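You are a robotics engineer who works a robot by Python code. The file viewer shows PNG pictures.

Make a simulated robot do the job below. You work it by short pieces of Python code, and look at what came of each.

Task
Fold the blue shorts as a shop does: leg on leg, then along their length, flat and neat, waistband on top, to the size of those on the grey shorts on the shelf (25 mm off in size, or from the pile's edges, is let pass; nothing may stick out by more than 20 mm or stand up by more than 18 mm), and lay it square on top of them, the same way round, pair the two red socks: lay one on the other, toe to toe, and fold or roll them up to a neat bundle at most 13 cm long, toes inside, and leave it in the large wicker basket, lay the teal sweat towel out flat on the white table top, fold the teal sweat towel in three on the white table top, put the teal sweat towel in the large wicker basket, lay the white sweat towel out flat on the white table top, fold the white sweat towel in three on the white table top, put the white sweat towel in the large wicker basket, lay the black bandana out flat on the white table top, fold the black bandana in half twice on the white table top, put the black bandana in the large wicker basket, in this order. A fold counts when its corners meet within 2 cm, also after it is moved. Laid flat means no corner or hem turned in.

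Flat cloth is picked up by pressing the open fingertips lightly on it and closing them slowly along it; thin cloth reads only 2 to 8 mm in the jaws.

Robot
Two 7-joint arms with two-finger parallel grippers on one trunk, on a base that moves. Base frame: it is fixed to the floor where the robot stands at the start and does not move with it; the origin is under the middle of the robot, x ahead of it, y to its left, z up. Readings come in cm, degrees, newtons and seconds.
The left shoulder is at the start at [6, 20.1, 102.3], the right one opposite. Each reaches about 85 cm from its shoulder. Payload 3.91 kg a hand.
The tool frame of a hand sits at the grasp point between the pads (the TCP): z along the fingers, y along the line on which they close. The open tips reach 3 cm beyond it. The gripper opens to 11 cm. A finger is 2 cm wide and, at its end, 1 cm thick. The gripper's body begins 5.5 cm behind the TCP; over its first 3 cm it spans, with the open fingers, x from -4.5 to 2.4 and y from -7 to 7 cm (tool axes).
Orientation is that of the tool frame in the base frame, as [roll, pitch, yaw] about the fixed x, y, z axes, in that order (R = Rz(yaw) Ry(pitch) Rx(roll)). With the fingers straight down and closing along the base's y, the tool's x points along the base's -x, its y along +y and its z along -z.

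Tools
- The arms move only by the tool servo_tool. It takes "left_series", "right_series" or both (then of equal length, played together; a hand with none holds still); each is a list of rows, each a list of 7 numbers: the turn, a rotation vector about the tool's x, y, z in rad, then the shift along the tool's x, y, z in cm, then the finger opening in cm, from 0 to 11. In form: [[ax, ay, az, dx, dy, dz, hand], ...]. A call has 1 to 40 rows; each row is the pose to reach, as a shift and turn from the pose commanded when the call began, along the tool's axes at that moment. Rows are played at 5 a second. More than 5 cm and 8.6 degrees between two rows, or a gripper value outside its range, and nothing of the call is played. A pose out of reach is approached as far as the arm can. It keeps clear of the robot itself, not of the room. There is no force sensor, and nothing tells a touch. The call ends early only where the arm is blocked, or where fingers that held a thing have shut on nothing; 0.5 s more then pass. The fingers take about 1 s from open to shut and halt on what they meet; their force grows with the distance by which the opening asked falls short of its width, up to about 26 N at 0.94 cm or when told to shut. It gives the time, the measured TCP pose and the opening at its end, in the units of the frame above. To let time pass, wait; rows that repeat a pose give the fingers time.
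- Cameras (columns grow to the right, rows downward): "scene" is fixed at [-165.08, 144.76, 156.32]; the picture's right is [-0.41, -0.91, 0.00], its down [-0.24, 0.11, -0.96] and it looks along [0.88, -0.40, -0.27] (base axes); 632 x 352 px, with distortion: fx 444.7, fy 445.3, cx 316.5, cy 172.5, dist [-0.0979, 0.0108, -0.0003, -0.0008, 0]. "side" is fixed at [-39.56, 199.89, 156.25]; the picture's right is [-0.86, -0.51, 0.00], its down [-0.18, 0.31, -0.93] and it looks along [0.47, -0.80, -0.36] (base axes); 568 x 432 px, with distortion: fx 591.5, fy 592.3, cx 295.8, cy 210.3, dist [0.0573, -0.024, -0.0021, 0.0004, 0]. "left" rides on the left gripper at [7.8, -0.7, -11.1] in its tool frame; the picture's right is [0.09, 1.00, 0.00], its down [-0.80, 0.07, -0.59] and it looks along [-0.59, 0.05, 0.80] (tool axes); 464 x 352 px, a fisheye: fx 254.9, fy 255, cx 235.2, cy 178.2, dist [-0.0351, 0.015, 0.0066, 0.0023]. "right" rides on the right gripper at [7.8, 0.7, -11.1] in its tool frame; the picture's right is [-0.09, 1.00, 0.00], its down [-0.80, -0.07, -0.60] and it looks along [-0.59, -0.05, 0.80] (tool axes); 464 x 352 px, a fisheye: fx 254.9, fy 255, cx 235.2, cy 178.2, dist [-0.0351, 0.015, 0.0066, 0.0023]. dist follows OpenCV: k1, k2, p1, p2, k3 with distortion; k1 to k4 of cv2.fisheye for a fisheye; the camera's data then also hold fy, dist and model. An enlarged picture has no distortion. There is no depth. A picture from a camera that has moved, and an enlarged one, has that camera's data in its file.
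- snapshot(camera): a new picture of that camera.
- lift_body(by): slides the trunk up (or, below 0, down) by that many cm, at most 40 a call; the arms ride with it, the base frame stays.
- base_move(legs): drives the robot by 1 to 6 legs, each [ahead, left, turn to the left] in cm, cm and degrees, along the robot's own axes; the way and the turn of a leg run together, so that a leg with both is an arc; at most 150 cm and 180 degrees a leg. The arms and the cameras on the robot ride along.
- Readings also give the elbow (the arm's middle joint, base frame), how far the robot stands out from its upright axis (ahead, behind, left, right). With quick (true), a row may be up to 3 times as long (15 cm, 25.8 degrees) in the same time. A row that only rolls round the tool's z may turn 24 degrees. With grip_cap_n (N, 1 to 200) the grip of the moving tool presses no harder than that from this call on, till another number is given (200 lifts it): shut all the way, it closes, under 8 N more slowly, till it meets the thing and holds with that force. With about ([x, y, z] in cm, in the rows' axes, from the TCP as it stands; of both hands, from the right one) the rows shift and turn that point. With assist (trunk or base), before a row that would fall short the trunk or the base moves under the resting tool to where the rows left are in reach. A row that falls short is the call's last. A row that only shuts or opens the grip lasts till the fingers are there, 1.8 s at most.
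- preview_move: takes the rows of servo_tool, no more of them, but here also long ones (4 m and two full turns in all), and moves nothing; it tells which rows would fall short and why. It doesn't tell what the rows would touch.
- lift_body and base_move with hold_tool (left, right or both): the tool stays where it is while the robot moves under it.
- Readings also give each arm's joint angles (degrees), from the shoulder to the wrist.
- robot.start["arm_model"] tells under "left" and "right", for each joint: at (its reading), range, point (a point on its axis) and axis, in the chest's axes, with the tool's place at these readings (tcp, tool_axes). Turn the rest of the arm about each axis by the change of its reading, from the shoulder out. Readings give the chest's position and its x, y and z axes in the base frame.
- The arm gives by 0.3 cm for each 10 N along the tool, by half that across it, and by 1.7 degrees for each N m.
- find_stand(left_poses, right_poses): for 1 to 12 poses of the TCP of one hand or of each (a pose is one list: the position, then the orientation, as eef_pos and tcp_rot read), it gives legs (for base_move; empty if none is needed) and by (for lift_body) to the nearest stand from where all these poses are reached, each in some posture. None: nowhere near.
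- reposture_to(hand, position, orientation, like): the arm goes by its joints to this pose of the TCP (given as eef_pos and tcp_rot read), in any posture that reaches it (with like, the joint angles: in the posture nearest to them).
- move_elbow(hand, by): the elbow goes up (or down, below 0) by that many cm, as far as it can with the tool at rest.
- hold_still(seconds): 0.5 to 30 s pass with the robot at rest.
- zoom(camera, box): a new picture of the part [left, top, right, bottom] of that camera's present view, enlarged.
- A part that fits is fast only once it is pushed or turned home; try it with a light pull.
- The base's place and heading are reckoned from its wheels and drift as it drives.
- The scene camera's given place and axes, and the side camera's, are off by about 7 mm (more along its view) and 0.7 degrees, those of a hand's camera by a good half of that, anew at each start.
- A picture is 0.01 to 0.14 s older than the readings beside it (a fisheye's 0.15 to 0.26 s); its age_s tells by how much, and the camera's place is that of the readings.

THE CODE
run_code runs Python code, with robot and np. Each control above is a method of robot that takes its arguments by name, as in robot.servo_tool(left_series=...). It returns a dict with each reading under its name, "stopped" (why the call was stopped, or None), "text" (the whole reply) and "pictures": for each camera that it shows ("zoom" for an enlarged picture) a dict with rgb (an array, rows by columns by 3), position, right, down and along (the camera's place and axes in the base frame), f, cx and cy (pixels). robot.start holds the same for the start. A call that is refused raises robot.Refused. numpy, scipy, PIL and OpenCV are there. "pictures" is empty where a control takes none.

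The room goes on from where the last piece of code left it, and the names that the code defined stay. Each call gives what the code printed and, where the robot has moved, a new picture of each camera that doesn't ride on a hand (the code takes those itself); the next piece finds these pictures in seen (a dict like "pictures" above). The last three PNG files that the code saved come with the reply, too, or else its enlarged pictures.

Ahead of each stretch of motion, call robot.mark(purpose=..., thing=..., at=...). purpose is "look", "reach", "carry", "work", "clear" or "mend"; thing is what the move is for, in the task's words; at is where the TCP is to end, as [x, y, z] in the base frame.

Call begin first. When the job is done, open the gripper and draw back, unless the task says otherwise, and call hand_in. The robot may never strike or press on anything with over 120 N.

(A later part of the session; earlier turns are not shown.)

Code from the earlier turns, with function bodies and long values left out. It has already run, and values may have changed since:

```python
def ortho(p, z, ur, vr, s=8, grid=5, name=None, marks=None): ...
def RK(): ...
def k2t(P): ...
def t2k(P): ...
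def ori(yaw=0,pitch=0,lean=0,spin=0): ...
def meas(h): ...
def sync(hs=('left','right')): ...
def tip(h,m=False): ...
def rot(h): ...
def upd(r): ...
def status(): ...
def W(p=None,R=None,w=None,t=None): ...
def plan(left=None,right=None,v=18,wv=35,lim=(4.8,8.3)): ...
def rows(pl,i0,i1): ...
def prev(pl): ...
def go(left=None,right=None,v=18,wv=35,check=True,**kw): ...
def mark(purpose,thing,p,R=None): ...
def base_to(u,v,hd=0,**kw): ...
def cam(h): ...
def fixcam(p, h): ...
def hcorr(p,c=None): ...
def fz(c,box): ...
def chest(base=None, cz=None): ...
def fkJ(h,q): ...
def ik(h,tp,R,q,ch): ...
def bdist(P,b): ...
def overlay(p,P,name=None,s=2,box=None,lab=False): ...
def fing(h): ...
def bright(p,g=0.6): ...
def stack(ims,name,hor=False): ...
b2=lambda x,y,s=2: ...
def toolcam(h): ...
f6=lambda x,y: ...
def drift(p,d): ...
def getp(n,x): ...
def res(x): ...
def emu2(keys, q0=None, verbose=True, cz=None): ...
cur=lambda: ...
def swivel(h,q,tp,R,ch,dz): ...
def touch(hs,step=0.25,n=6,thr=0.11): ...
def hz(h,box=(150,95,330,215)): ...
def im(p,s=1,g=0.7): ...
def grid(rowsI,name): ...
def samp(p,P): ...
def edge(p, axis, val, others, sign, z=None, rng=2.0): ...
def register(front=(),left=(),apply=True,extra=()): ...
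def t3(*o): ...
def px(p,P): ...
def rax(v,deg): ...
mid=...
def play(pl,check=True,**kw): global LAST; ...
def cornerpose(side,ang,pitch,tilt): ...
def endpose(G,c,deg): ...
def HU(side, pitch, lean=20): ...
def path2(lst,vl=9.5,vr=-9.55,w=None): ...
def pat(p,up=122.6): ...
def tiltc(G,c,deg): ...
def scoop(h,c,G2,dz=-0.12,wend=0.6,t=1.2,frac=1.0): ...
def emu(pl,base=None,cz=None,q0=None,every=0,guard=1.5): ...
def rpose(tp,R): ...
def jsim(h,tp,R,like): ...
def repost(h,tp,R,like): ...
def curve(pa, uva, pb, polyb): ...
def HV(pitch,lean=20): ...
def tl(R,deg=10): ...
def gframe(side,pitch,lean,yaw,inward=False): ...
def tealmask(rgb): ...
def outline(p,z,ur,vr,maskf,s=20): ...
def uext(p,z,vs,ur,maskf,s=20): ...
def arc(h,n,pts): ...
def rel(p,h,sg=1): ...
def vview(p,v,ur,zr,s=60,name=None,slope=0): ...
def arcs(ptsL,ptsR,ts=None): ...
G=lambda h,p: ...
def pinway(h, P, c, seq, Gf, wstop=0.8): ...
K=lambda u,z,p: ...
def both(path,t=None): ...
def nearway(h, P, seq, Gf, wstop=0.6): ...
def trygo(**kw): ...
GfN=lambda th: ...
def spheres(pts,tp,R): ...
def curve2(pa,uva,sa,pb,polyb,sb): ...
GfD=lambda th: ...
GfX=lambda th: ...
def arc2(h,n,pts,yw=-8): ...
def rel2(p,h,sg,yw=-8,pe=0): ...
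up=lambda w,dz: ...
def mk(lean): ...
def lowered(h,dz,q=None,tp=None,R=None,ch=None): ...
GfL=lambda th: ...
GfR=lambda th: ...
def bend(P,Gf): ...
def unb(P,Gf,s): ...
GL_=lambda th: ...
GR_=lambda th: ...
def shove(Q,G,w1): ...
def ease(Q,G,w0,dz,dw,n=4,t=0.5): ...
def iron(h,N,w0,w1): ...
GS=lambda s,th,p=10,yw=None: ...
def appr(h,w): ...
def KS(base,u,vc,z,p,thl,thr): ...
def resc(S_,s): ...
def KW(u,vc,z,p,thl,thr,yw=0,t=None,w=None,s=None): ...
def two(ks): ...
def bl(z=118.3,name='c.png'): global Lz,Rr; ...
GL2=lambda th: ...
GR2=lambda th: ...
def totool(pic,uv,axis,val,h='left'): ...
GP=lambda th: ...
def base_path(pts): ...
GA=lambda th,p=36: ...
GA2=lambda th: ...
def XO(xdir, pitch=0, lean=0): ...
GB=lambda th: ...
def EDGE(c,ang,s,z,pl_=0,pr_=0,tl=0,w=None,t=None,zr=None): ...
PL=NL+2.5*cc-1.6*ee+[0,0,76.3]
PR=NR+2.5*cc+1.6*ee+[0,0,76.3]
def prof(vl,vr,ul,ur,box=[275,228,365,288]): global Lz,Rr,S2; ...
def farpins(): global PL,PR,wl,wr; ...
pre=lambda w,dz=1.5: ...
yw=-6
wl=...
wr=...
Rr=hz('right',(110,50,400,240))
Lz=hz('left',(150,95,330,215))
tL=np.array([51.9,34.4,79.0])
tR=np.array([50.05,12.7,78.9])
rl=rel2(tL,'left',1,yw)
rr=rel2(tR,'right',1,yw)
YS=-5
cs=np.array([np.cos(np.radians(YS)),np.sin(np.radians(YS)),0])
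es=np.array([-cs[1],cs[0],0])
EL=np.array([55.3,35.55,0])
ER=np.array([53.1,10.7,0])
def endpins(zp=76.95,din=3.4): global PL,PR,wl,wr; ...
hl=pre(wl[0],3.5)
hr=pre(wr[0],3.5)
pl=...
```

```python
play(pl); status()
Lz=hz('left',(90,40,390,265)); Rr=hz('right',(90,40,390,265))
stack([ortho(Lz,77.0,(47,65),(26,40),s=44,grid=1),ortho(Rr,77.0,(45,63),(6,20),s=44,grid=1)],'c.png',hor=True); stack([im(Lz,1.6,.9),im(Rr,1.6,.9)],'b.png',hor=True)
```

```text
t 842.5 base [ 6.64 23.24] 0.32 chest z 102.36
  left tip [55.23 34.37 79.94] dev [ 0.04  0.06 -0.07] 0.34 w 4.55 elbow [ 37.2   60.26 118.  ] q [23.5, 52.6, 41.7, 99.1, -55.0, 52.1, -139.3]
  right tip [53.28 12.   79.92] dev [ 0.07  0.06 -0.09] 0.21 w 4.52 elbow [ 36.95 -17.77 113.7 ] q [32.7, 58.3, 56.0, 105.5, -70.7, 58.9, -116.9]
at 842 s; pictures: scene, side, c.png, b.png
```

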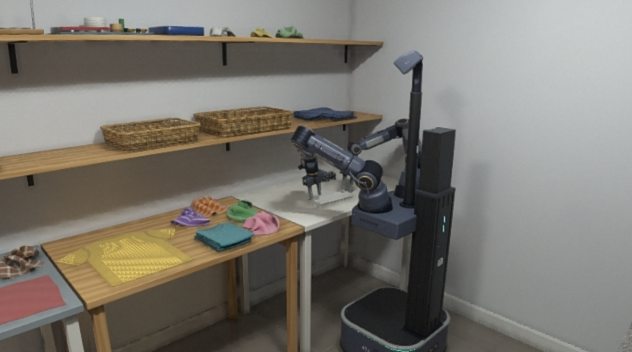

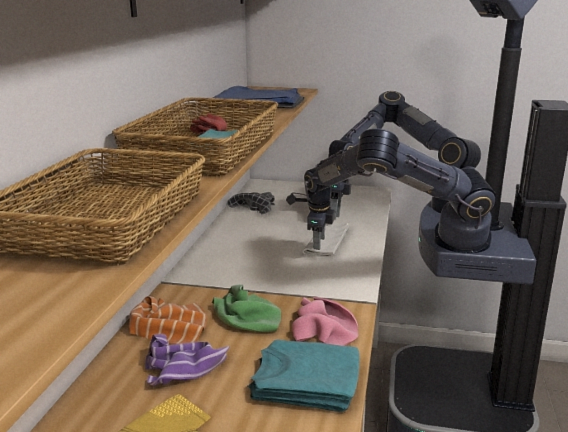

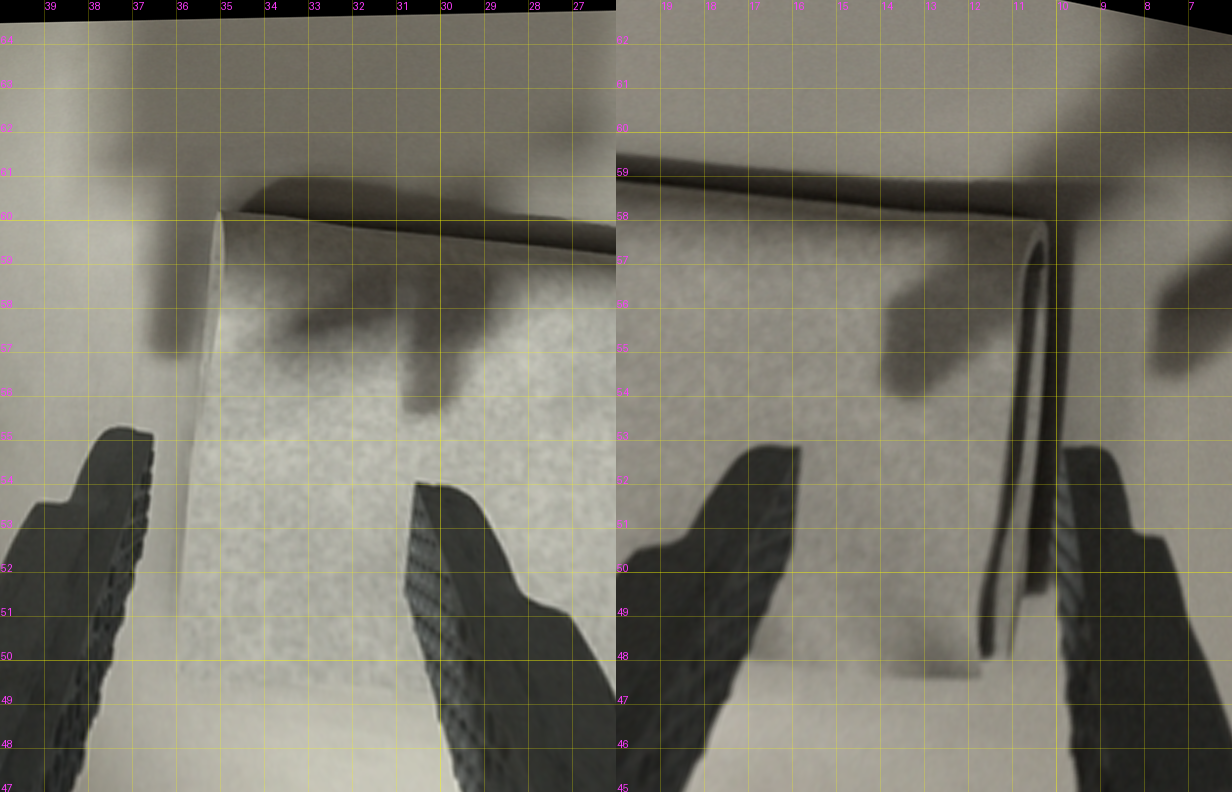

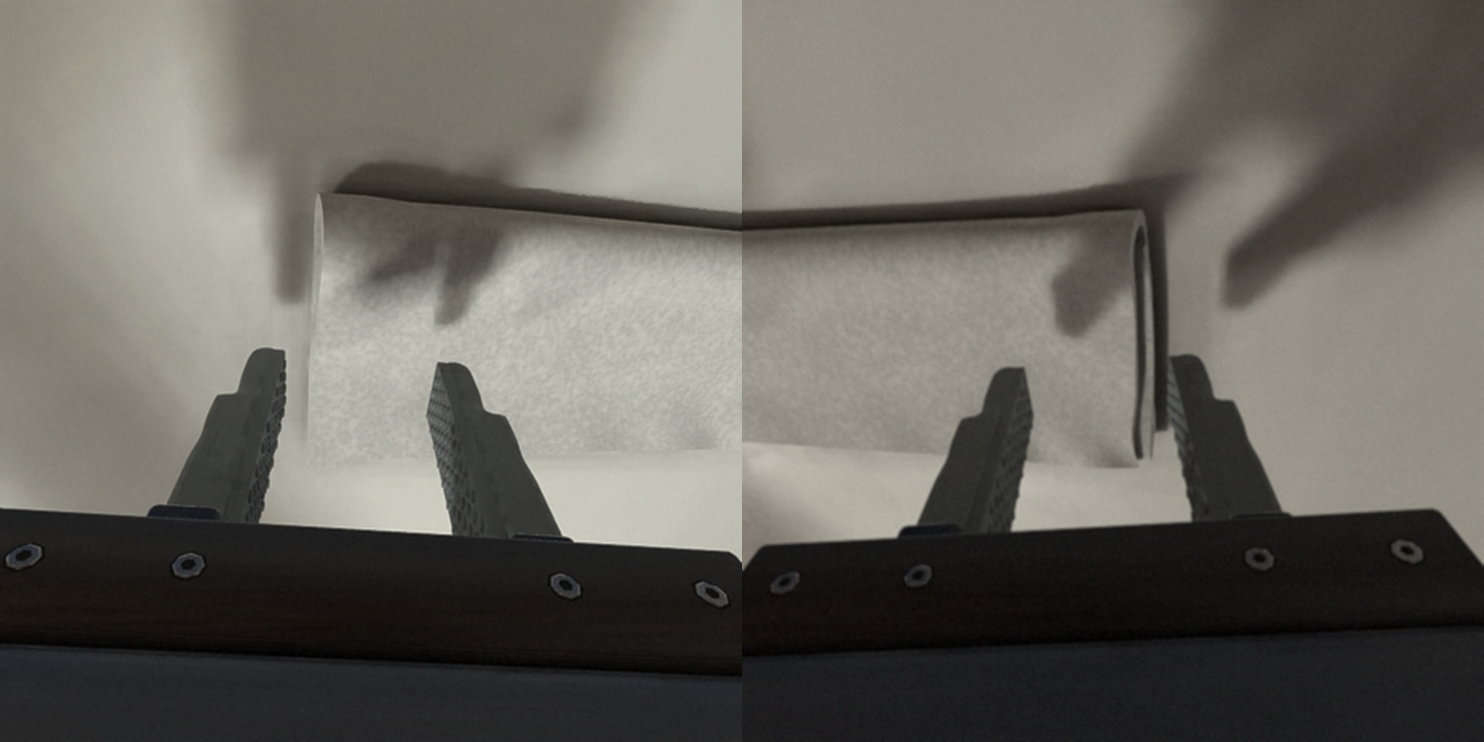

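```python
EL=np.array([55.3,35.55,0]); ER=np.array([53.1,10.7,0]); endpins(76.95,3.4)
pl=plan(left=wl+[W(t=.5)],right=wr+[W(t=.5)]); emu(pl)
try: play(pl)
except RuntimeError as e: print(e)
status()
Lz=hz('left',(140,70,340,220)); Rr=hz('right',(130,70,330,220)); S=fz('side',[290,210,365,268])
stack([im(Lz,1.7,.9),im(Rr,1.7,.9)],'a.png',hor=True); im(S,1.6,1.0).save('b.png')
```

```text
left rows 22 q [  30.   59.   44.   99.  -53.   45. -145.] elbow [ 38.  63. 114.] wrist [55. 41. 99.] err 0.02 {'table': 6.4}
right rows 22 q [  39.   65.   56.  106.  -73.   49. -121.] elbow [ 37. -20. 109.] wrist [52.  5. 99.] err 0.02 {'table': 6.4}
arm-arm 12.0
t 848.7 base [ 6.64 23.24] 0.32 chest z 102.52
  left tip [55.21 32.56 77.01] dev [ 0.17 -0.02  0.23] 0.32 w 0.7 elbow [ 37.68  62.76 113.9 ] q [30.0, 59.1, 44.1, 98.6, -53.1, 44.9, -145.3]
  right tip [53.46 13.76 76.83] dev [0.1  0.09 0.05] 0.32 w 0.72 elbow [ 36.55 -20.09 109.4 ] q [39.0, 64.9, 56.4, 106.0, -73.2, 49.2, -120.8]
at 849 s; pictures: scene, side, a.png, b.png
```

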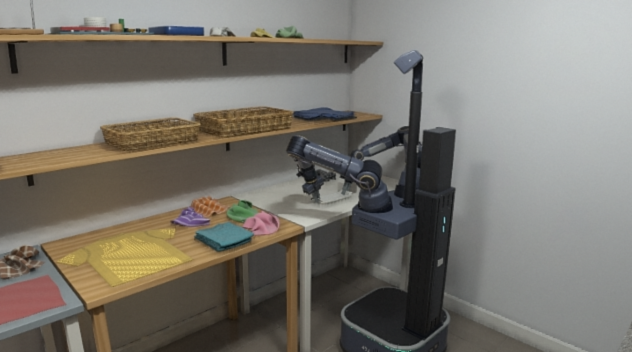

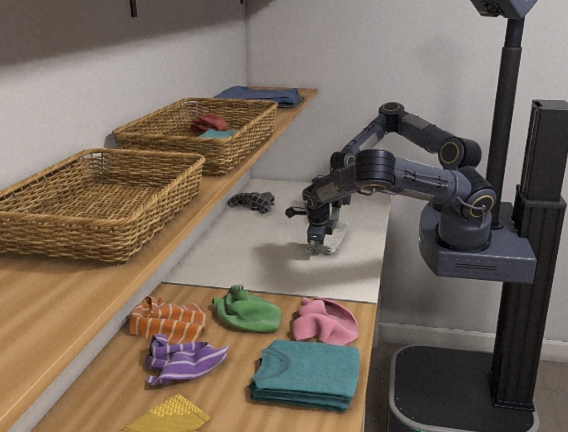

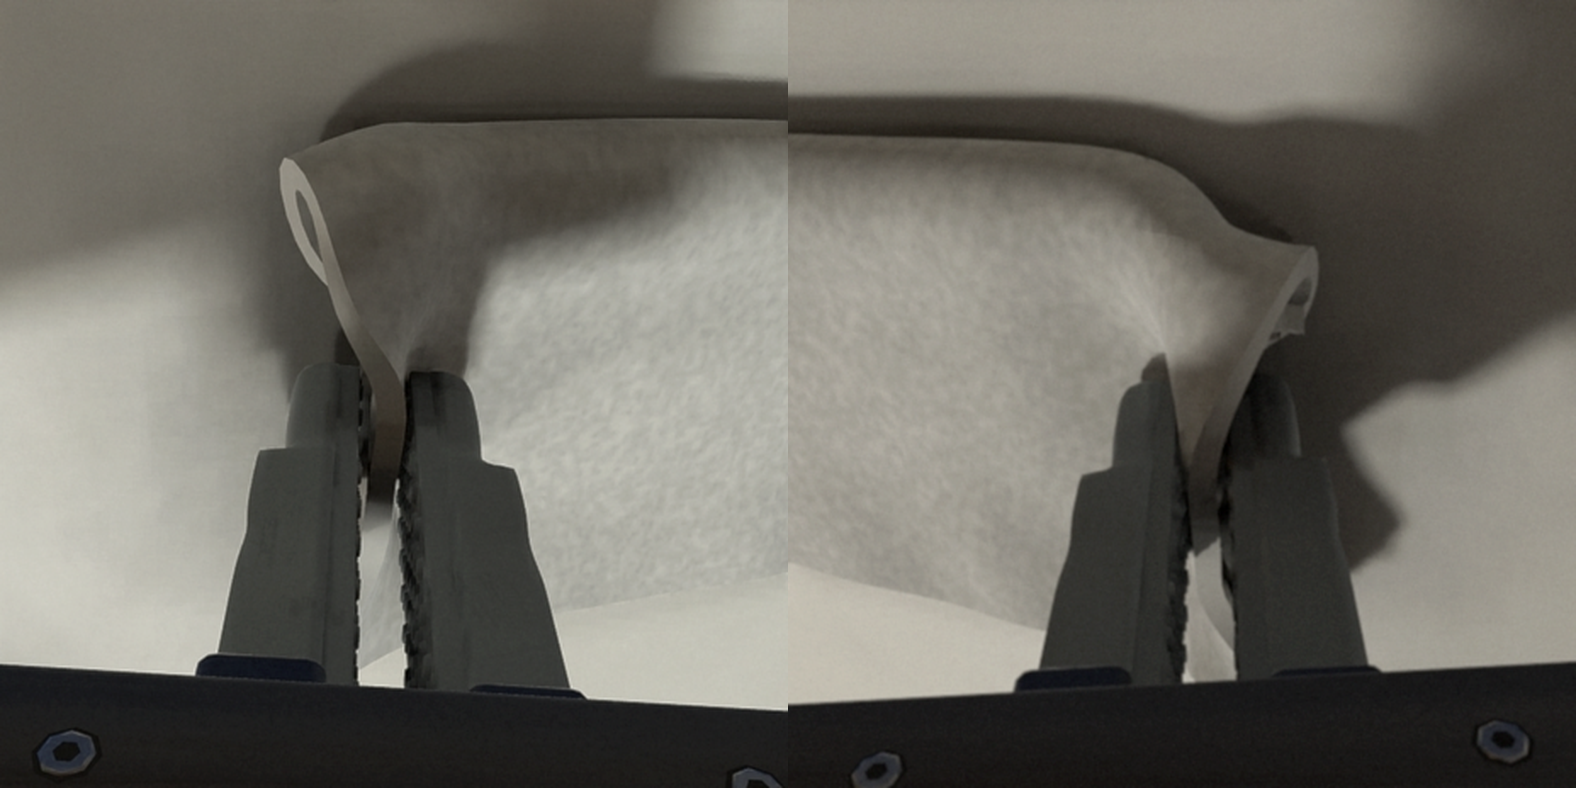

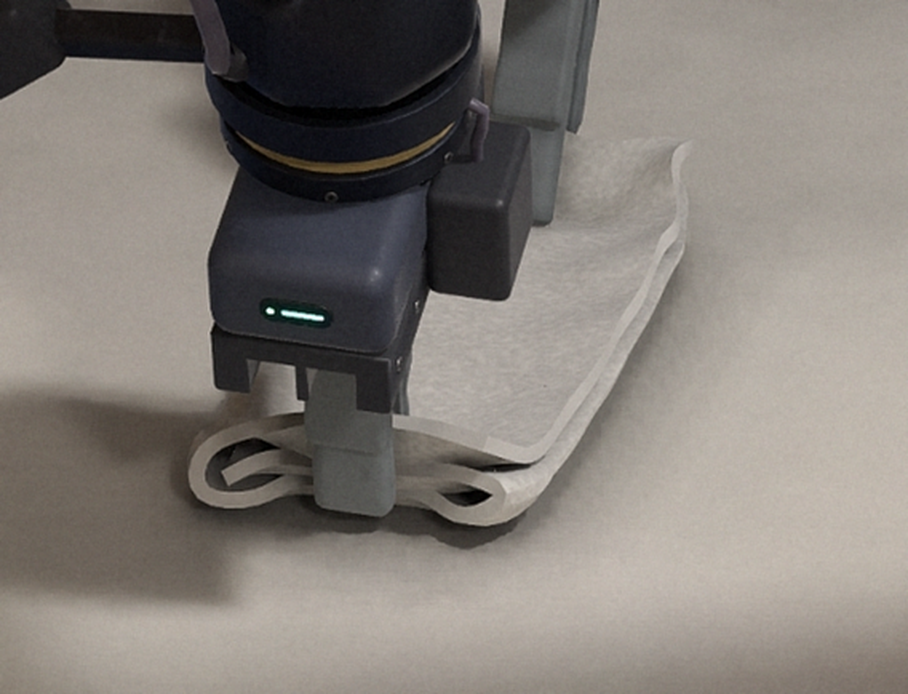

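```python
sp=18.5
k=KW(54.1,23.1,82,3,-22,-22,yw=-5,t=1.3)
mark('carry','white sweat towel',k[0]['p'],k[0]['R'])
trygo(**two([k])); status()
Lz=hz('left',(140,70,340,220)); Rr=hz('right',(130,70,330,220)); S=fz('side',[285,195,370,265])
stack([im(Lz,1.7,.9),im(Rr,1.7,.9)],'a.png',hor=True); im(S,1.8,1.0).save('b.png')
```

```text
t 850.8 base [ 6.64 23.24] 0.32 chest z 102.52
  left tip [54.96 32.29 82.  ] dev [ 0.05 -0.03 -0.  ] 0.16 w 0.62 elbow [ 36.04  62.99 116.7 ] q [30.4, 53.5, 49.0, 100.3, -50.2, 49.0, -143.6]
  right tip [53.42 13.91 81.91] dev [ 0.13  0.02 -0.09] 0.17 w 0.7 elbow [ 35.38 -20.05 112.7 ] q [38.7, 59.0, 61.3, 107.2, -67.4, 52.7, -120.7]
at 851 s; pictures: scene, side, a.png, b.png
```

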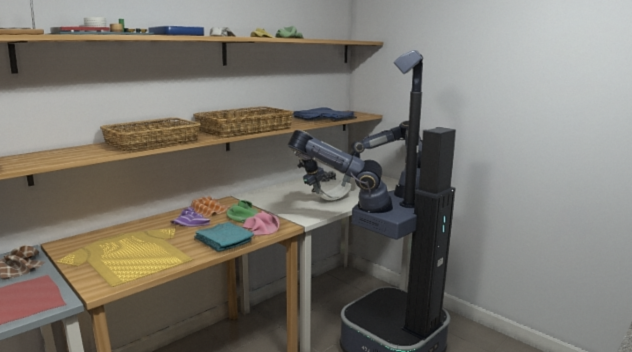

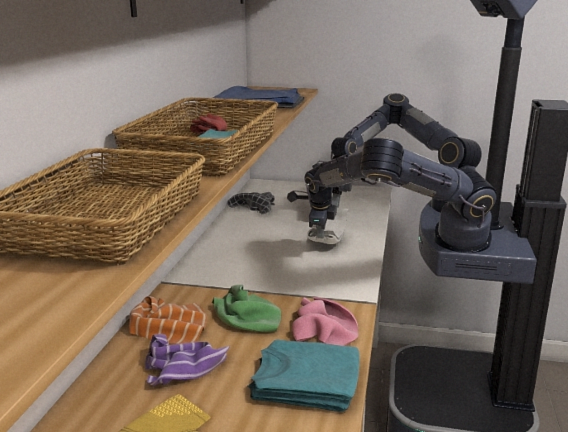

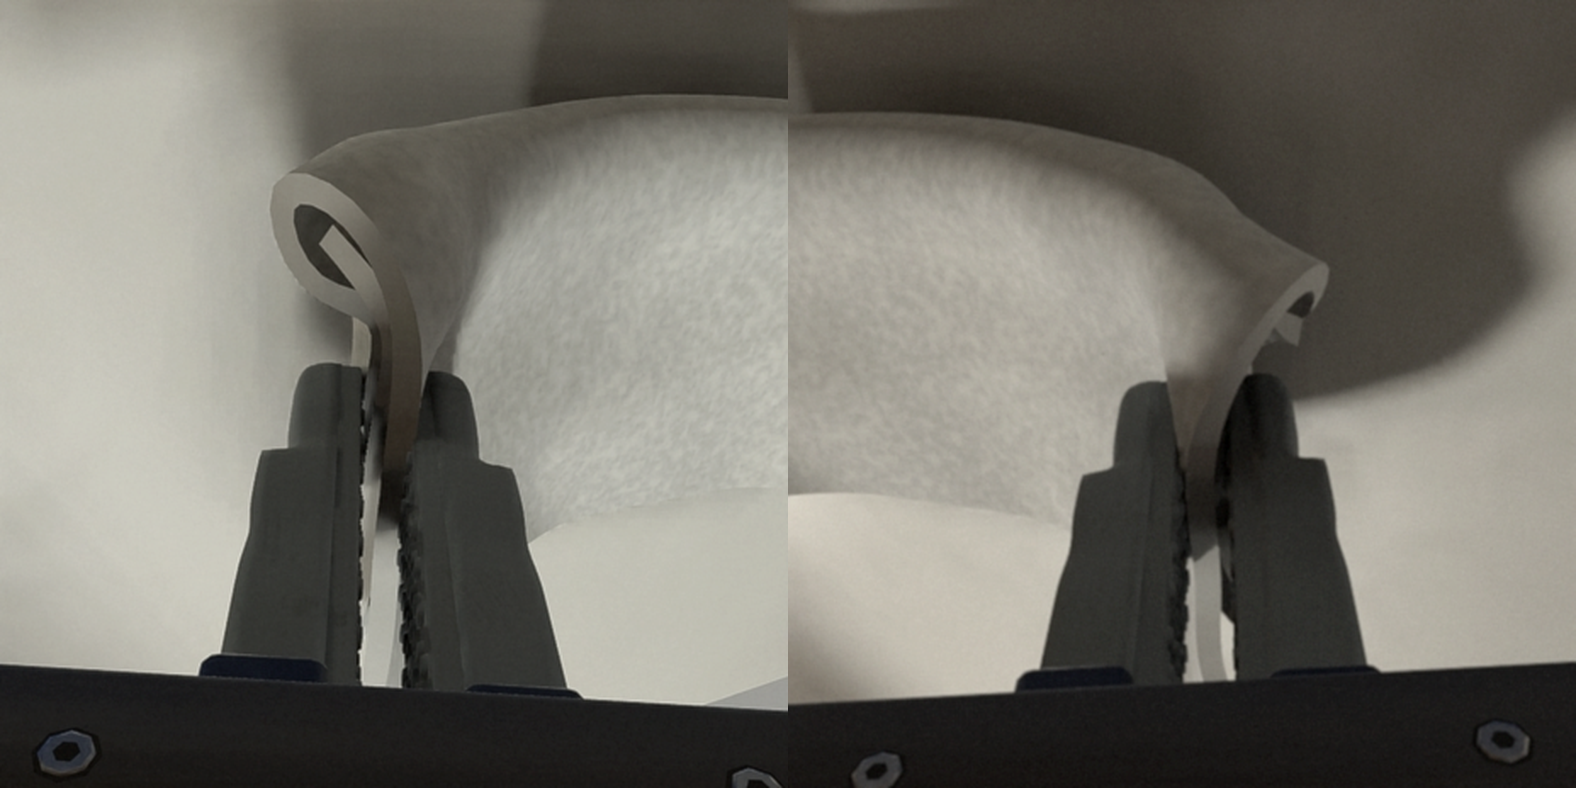

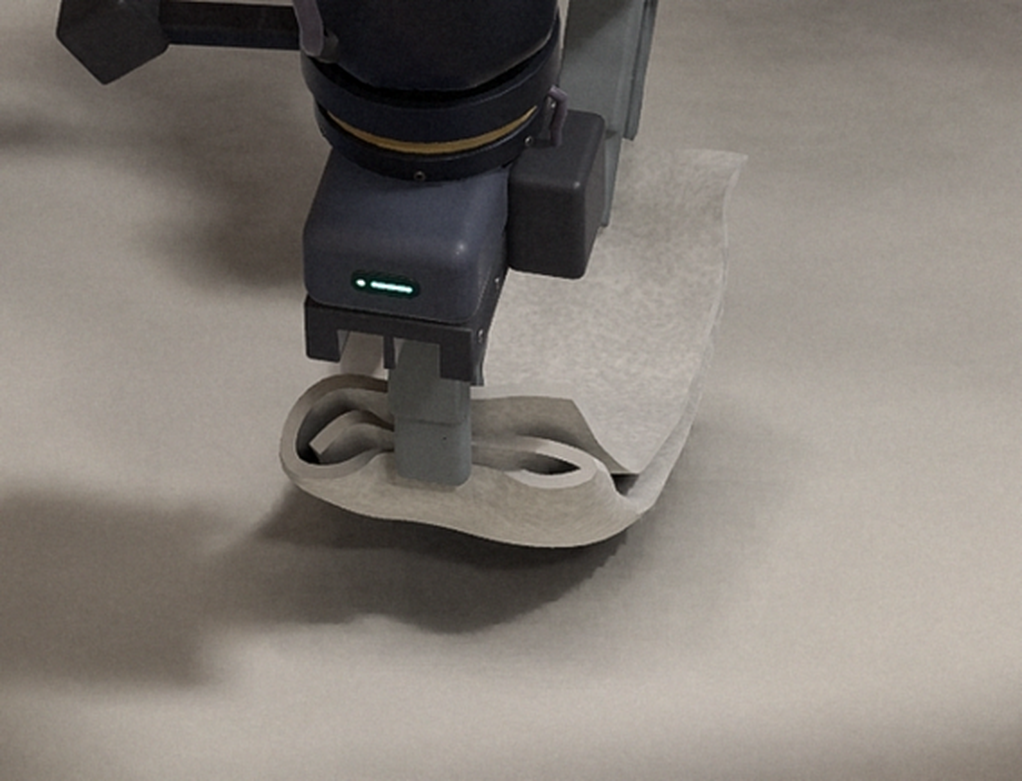

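```python
vc=23.2
ks=[KW(53.5,vc,90,6,-22,-21,yw=-3.5),KW(51.5,vc,105,10,-22,-20,yw=-1),KW(51,vc,121.5,16,-22,-20,yw=0)]
mark('carry','white sweat towel',ks[-1][0]['p'],ks[-1][0]['R'])
pl=plan(**two(ks),v=14); emu(pl)
try: play(pl)
except RuntimeError as e: print(e)
status()
Lz=hz('left',(140,70,340,220)); Rr=hz('right',(130,70,330,220))
stack([im(Lz,1.4,.9),im(Rr,1.4,.9)],'a.png',hor=True)
```

```text
left rows 17 q [  30.   17.   75.   77.  -26.   85. -138.] elbow [ 21.  59. 131.] wrist [ 44.  41. 142.] err 0.02 {'shelf': 5.7, 'bfront': 6.3, 'bright': 6.5}
right rows 17 q [  29.   27.   89.   76.  -41.   93. -128.] elbow [ 27. -15. 128.] wrist [ 45.   6. 143.] err 0.02 {'shelf': 6.9}
arm-arm 11.5
t 854.8 base [ 6.64 23.24] 0.32 chest z 102.43
  left tip [ 51.07  32.47 121.49] dev [ 0.07  0.02 -0.01] 0.21 w 0.62 elbow [ 21.28  58.51 131.2 ] q [28.1, 16.9, 72.9, 76.2, -25.5, 85.1, -138.7]
  right tip [ 51.13  14.06 121.41] dev [ 0.13  0.11 -0.09] 0.36 w 0.7 elbow [ 26.45 -14.38 128.1 ] q [28.5, 27.4, 88.7, 75.3, -41.0, 92.9, -127.9]
at 855 s; pictures: scene, side, a.png
```

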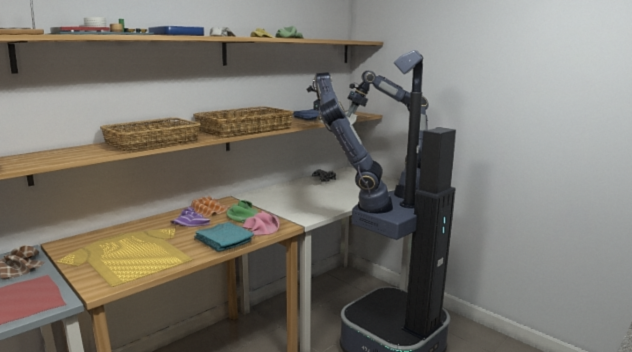

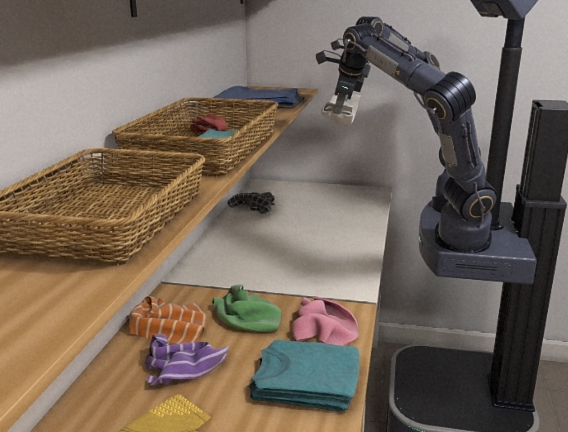

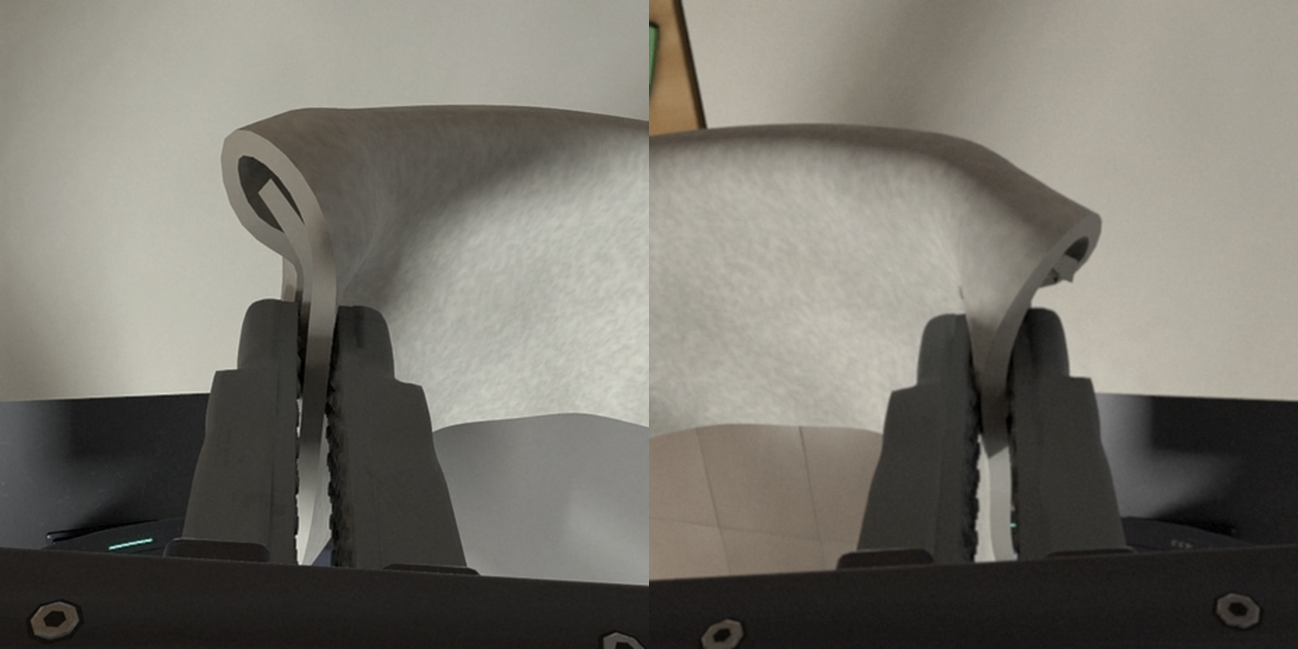

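```python
mark('carry','white sweat towel',(52.6,71.3,133.4),rot('left'))
upd(robot.lift_body(by=11.9)); sync(); base_to(8.2,62,0); status()
L=cam('left'); R_=cam('right')
stack([im(L,1.7,.8),im(R_,1.7,.8)],'a.png',hor=True)
stack([ortho(L,76,(28,62),(40,80),s=16,grid=5),ortho(R_,76,(28,62),(30,70),s=16,grid=5)],'b.png',hor=True)
```

```text
t 859.7 base [ 8.74 60.73] 0.12 chest z 114.35
  left tip [ 52.83  70.49 133.38] dev [0. 0. 0.] 0.0 w 0.62 elbow [ 23.34  96.85 142.9 ] q [28.8, 17.6, 74.6, 76.2, -26.4, 85.4, -138.0]
  right tip [ 52.85  52.04 133.33] dev [0. 0. 0.] 0.0 w 0.7 elbow [ 28.24  23.53 139.8 ] q [28.7, 27.9, 89.5, 75.4, -41.6, 93.2, -127.5]
at 860 s; pictures: scene, side, a.png, b.png
```

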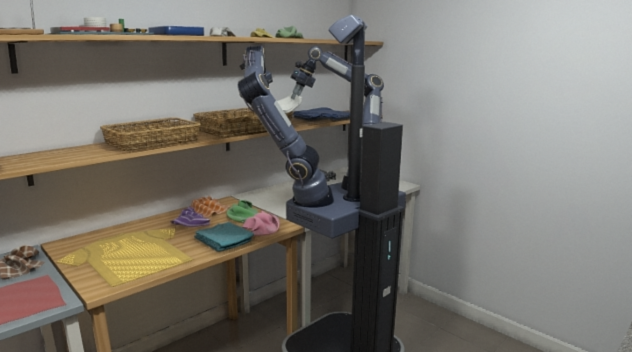

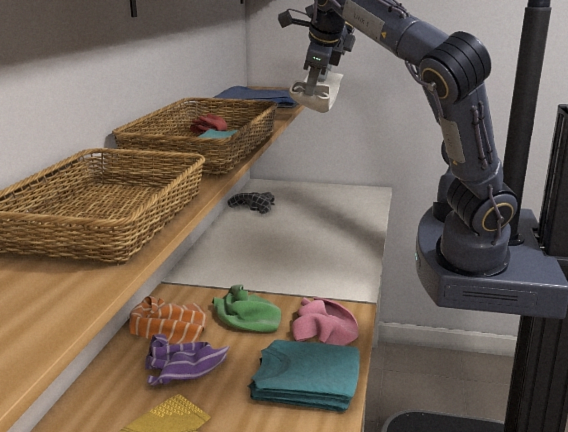

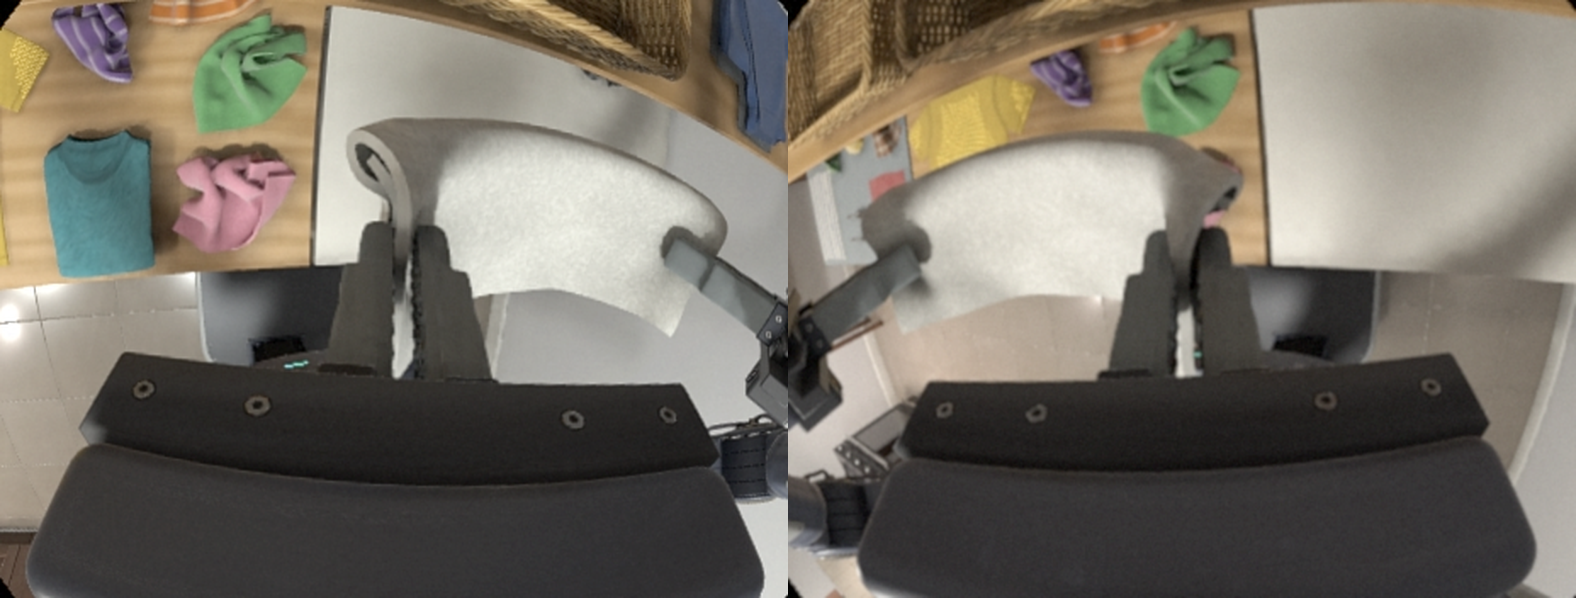

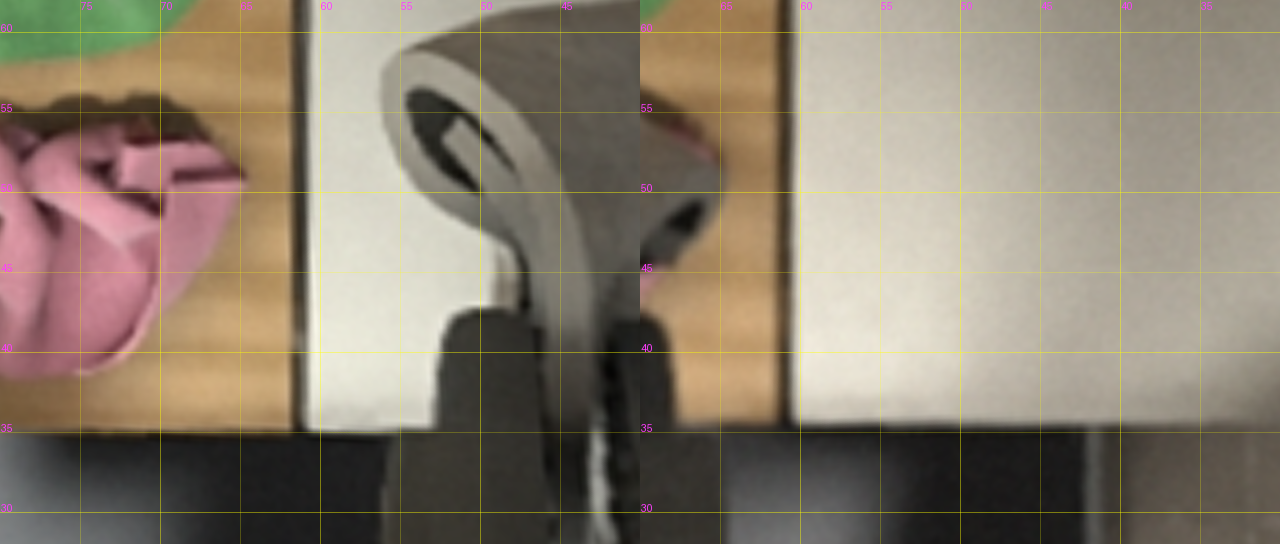

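```python
register([edge(R_,0,35.6,[25,32,40,48,56],1),edge(L,0,35.3,[55,57,59],1)],[edge(R_,1,60.6,[38,46,54,62,70],-1,rng=2.0),edge(L,1,60.8,[38,46,54,62,70],-1,rng=2.0)]); sync(); status()
sp=18.5
ks=[KW(64,63.3,133.8,26,-18,-20,t=1.3),KW(73,63.3,133.4,33,-13,-19),KW(78.3,63.3,130.2,32,-8,-18),KW(79,63.3,126.8,28,-4,-17)]
pl=plan(**two(ks),v=10); q=emu(pl,every=4,guard=None)
```

```text
delta [0.66 0.06] 0.09 res [ 0.28  0.17  0.25 -0.1  -0.35 -0.25  0.   -0.03 -0.17 -0.11 -0.19  0.15  0.12  0.23 -0.06  0.06  0.  ]
t 859.7 base [ 9.31 60.81] 0.21 chest z 114.35
  left tip [ 53.38  70.64 133.38] dev [0. 0. 0.] 0.0 w 0.62 elbow [ 23.85  96.95 142.9 ] q [28.8, 17.6, 74.6, 76.2, -26.4, 85.4, -138.0]
  right tip [ 53.43  52.19 133.33] dev [0. 0. 0.] 0.0 w 0.7 elbow [ 28.86  23.64 139.8 ] q [28.7, 27.9, 89.5, 75.4, -41.6, 93.2, -127.5]
   0 [ 53.87  70.8  133.44] [  28.   18.   74.   76.  -27.   85. -138.] [ 24.  97. 143.] 0.0
   4 [ 59.59  72.19 133.75] [  21.   24.   69.   69.  -37.   85. -140.] [ 28.  96. 142.] 0.0
   8 [ 66.76  72.55 133.76] [  11.   32.   63.   59.  -49.   83. -142.] [ 32.  94. 140.] 0.0
   12 [ 74.69  72.55 132.97] [   0.   42.   56.   43.  -60.   84. -149.] [ 38.  90. 138.] 0.0
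   16 [ 78.96  72.55 127.58] [  -7.   53.   51.   29.  -66.   87. -157.] [ 42.  85. 135.] 0.0
left rows 18 q [  -7.   53.   50.   29.  -66.   87. -157.] elbow [ 42.  85. 134.] wrist [ 68.  74. 147.] err 0.05 {'upper': 2.1, 'bfront': 7.6, 'bleft': 7.5}
   0 [ 53.91  52.34 133.38] [  27.   29.   88.   75.  -43.   93. -127.] [ 29.  24. 140.] 0.0
   4 [ 59.61  53.7  133.74] [  18.   33.   81.   68.  -51.   90. -129.] [ 33.  26. 139.] 0.0
   8 [ 66.75  54.05 133.76] [  10.   39.   75.   59.  -60.   86. -133.] [ 36.  28. 138.] 0.0
   12 [ 74.69  54.05 132.97] [   1.   47.   69.   44.  -68.   84. -141.] [ 40.  33. 136.] 0.0
   16 [ 78.96  54.05 127.58] [  -3.   55.   66.   32.  -70.   84. -149.] [ 43.  36. 133.] 0.0
right rows 18 q [  -2.   56.   66.   33.  -70.   85. -149.] elbow [ 43.  36. 132.] wrist [ 68.  48. 147.] err 0.05 {'upper': 2.8, 'bfront': 6.4, 'bright': 7.5}
arm-arm 7.1
at 860 s; pictures: none, as the robot has not moved
```

```python
mark('carry','white sweat towel',ks[-1][0]['p'],ks[-1][0]['R'])
try: play(pl)
except RuntimeError as e: print(e)
status()
L=cam('left'); R_=cam('right'); S=fz('side',[170,70,290,160])
stack([im(L,1.7,.8),im(R_,1.7,.8)],'a.png',hor=True)
stack([ortho(L,118.5,(68,94),(56,84),s=26,grid=2),ortho(R_,118.5,(68,94),(40,68),s=26,grid=2)],'b.png',hor=True); im(S,1.5,.8).save('c.png')
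```

```text
t 864.4 base [ 9.31 60.81] 0.21 chest z 114.37
  left tip [ 79.01  72.5  126.84] dev [ 0.01 -0.05  0.04] 0.2 w 0.56 elbow [ 41.6   85.36 134.7 ] q [-6.8, 52.7, 49.9, 30.1, -65.6, 87.3, -156.8]
  right tip [ 78.96  54.01 126.86] dev [-0.04 -0.04  0.06] 0.22 w 0.7 elbow [ 42.79  35.16 132.7 ] q [-1.7, 55.3, 66.5, 34.2, -69.8, 84.4, -148.4]
at 864 s; pictures: scene, side, a.png, b.png, c.png
```

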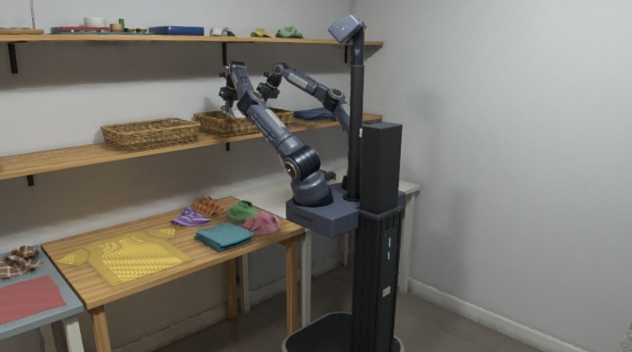

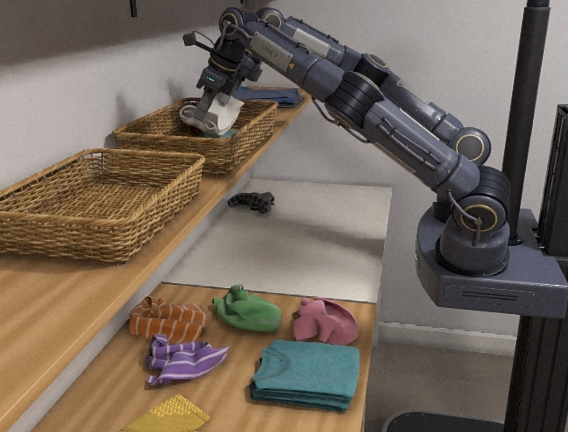

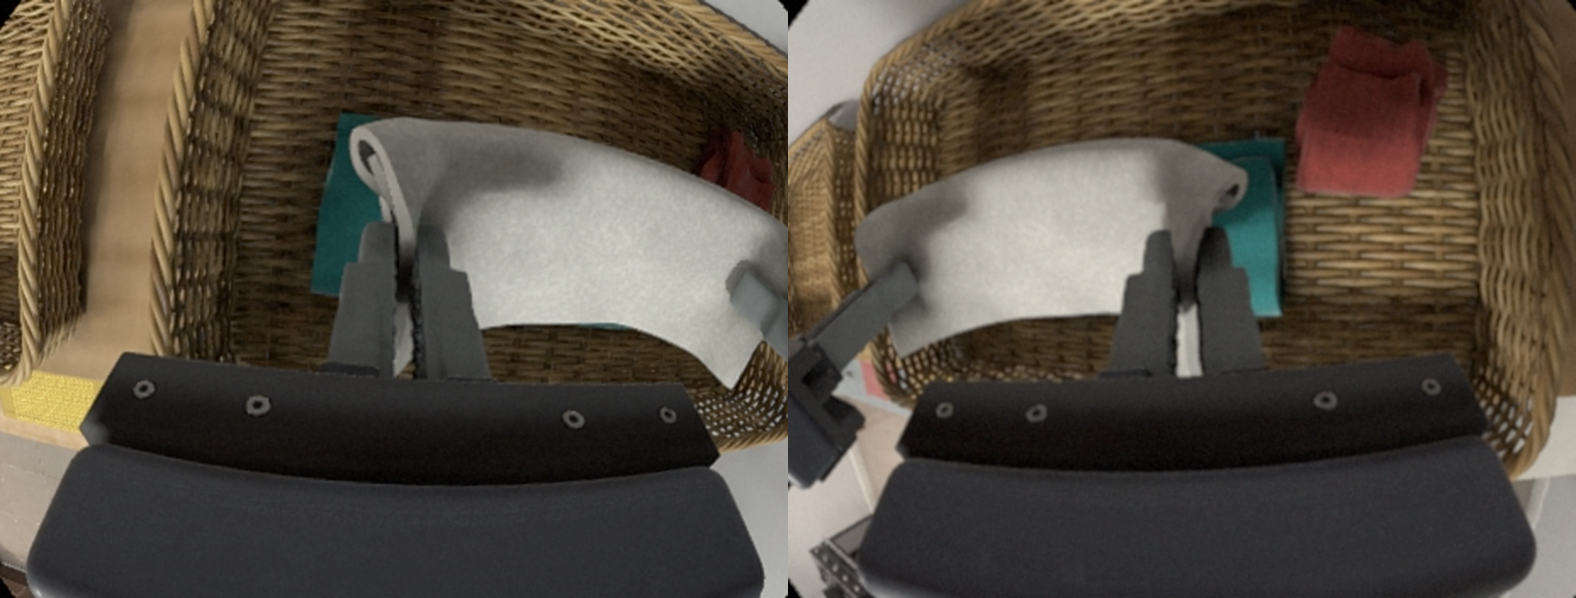

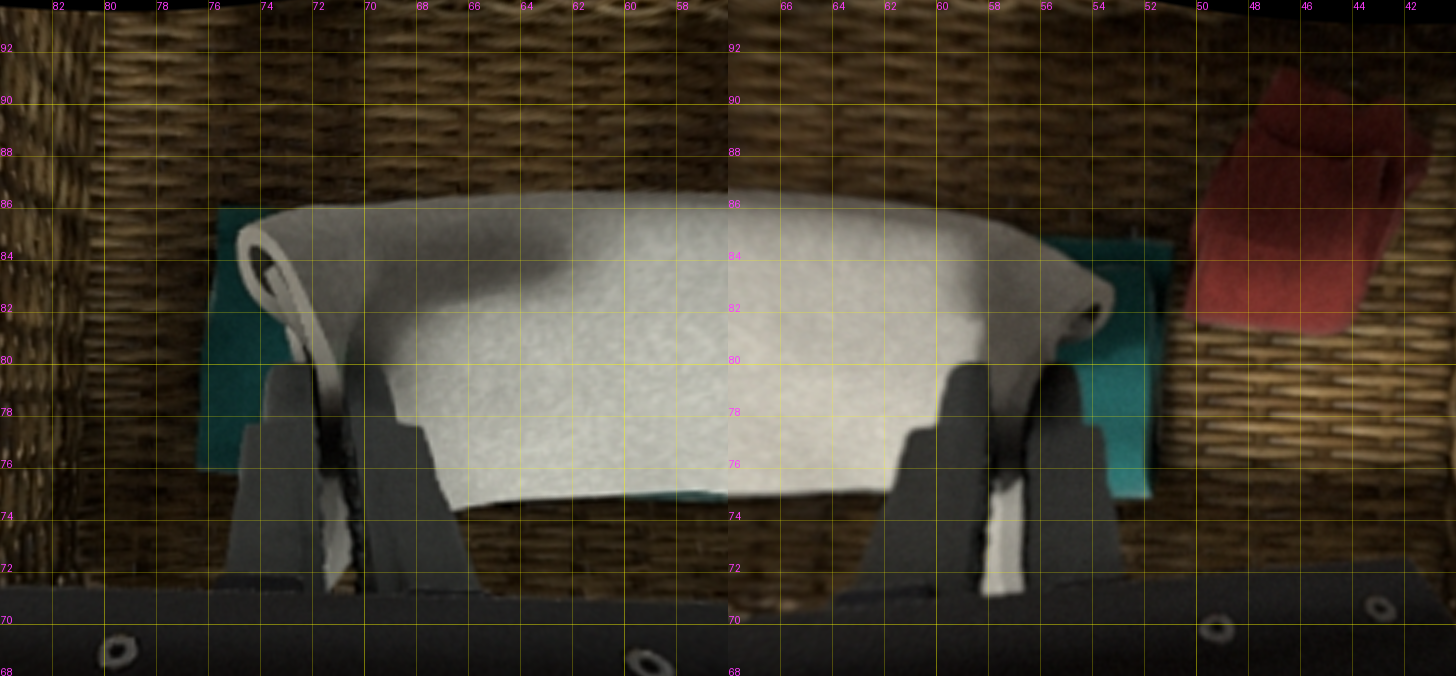

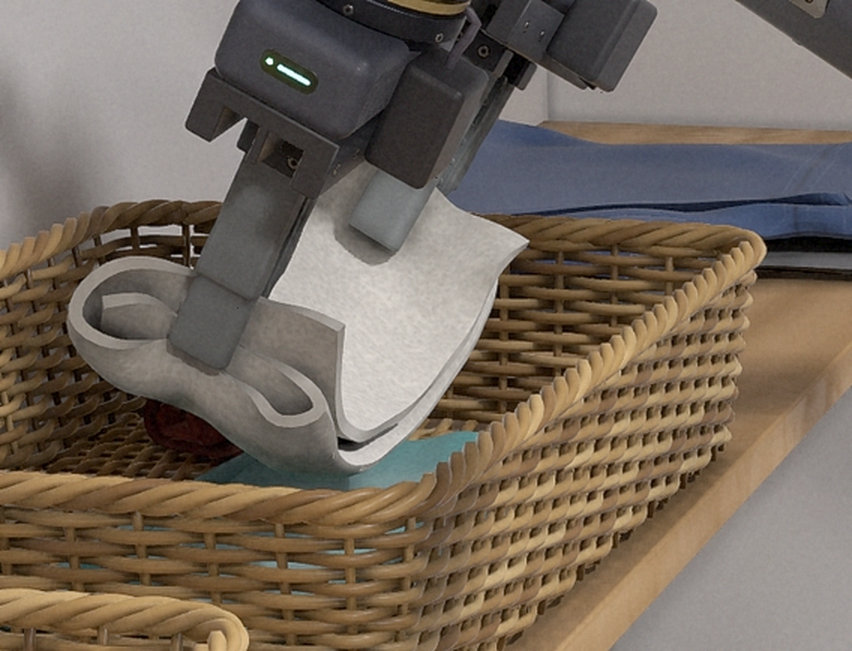

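```python
ks=[KW(79.2,63.5,124.0,25,-2,-17,s=18.6,t=1.0),KW(79.8,63.6,121.9,23,-1,-17,s=18.9,t=.9),KW(80.3,63.6,120.3,21.5,0,-18,s=19.1,t=.9)]
pl=plan(**two(ks),v=6); q=emu(pl)
mark('carry','white sweat towel',ks[-1][0]['p'],ks[-1][0]['R'])
try: play(pl)
except RuntimeError as e: print(e)
status()
L=cam('left'); R_=cam('right')
stack([im(L,1.7,.8),im(R_,1.7,.8)],'a.png',hor=True)
stack([ortho(L,119.3,(70,90),(62,82),s=34,grid=2),ortho(R_,119.3,(70,90),(46,66),s=34,grid=2)],'b.png',hor=True)
```

```text
left rows 16 q [  -8.   60.   47.   25.  -67.   90. -161.] elbow [ 44.  83. 132.] wrist [ 72.  73. 142.] err 0.01 {'upper': 5.7, 'bfront': 4.2, 'bleft': 2.6}
right rows 16 q [  -1.   62.   66.   30.  -68.   85. -152.] elbow [ 45.  36. 129.] wrist [ 72.  47. 141.] err 0.01 {'upper': 6.5, 'bfront': 3.6, 'bright': 3.3}
arm-arm 6.9
t 868.2 base [ 9.31 60.81] 0.21 chest z 114.37
  left tip [ 80.25  73.07 120.35] dev [-0.05 -0.08  0.05] 0.31 w 0.54 elbow [ 43.75  83.74 131.9 ] q [-7.4, 59.3, 46.4, 26.0, -65.9, 89.1, -160.0]
  right tip [ 80.3   54.03 120.33] dev [-0.   -0.02  0.03] 0.2 w 0.7 elbow [ 44.67  35.81 129.7 ] q [-0.6, 61.3, 65.1, 30.8, -67.1, 84.7, -152.0]
at 868 s; pictures: scene, side, a.png, b.png
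```

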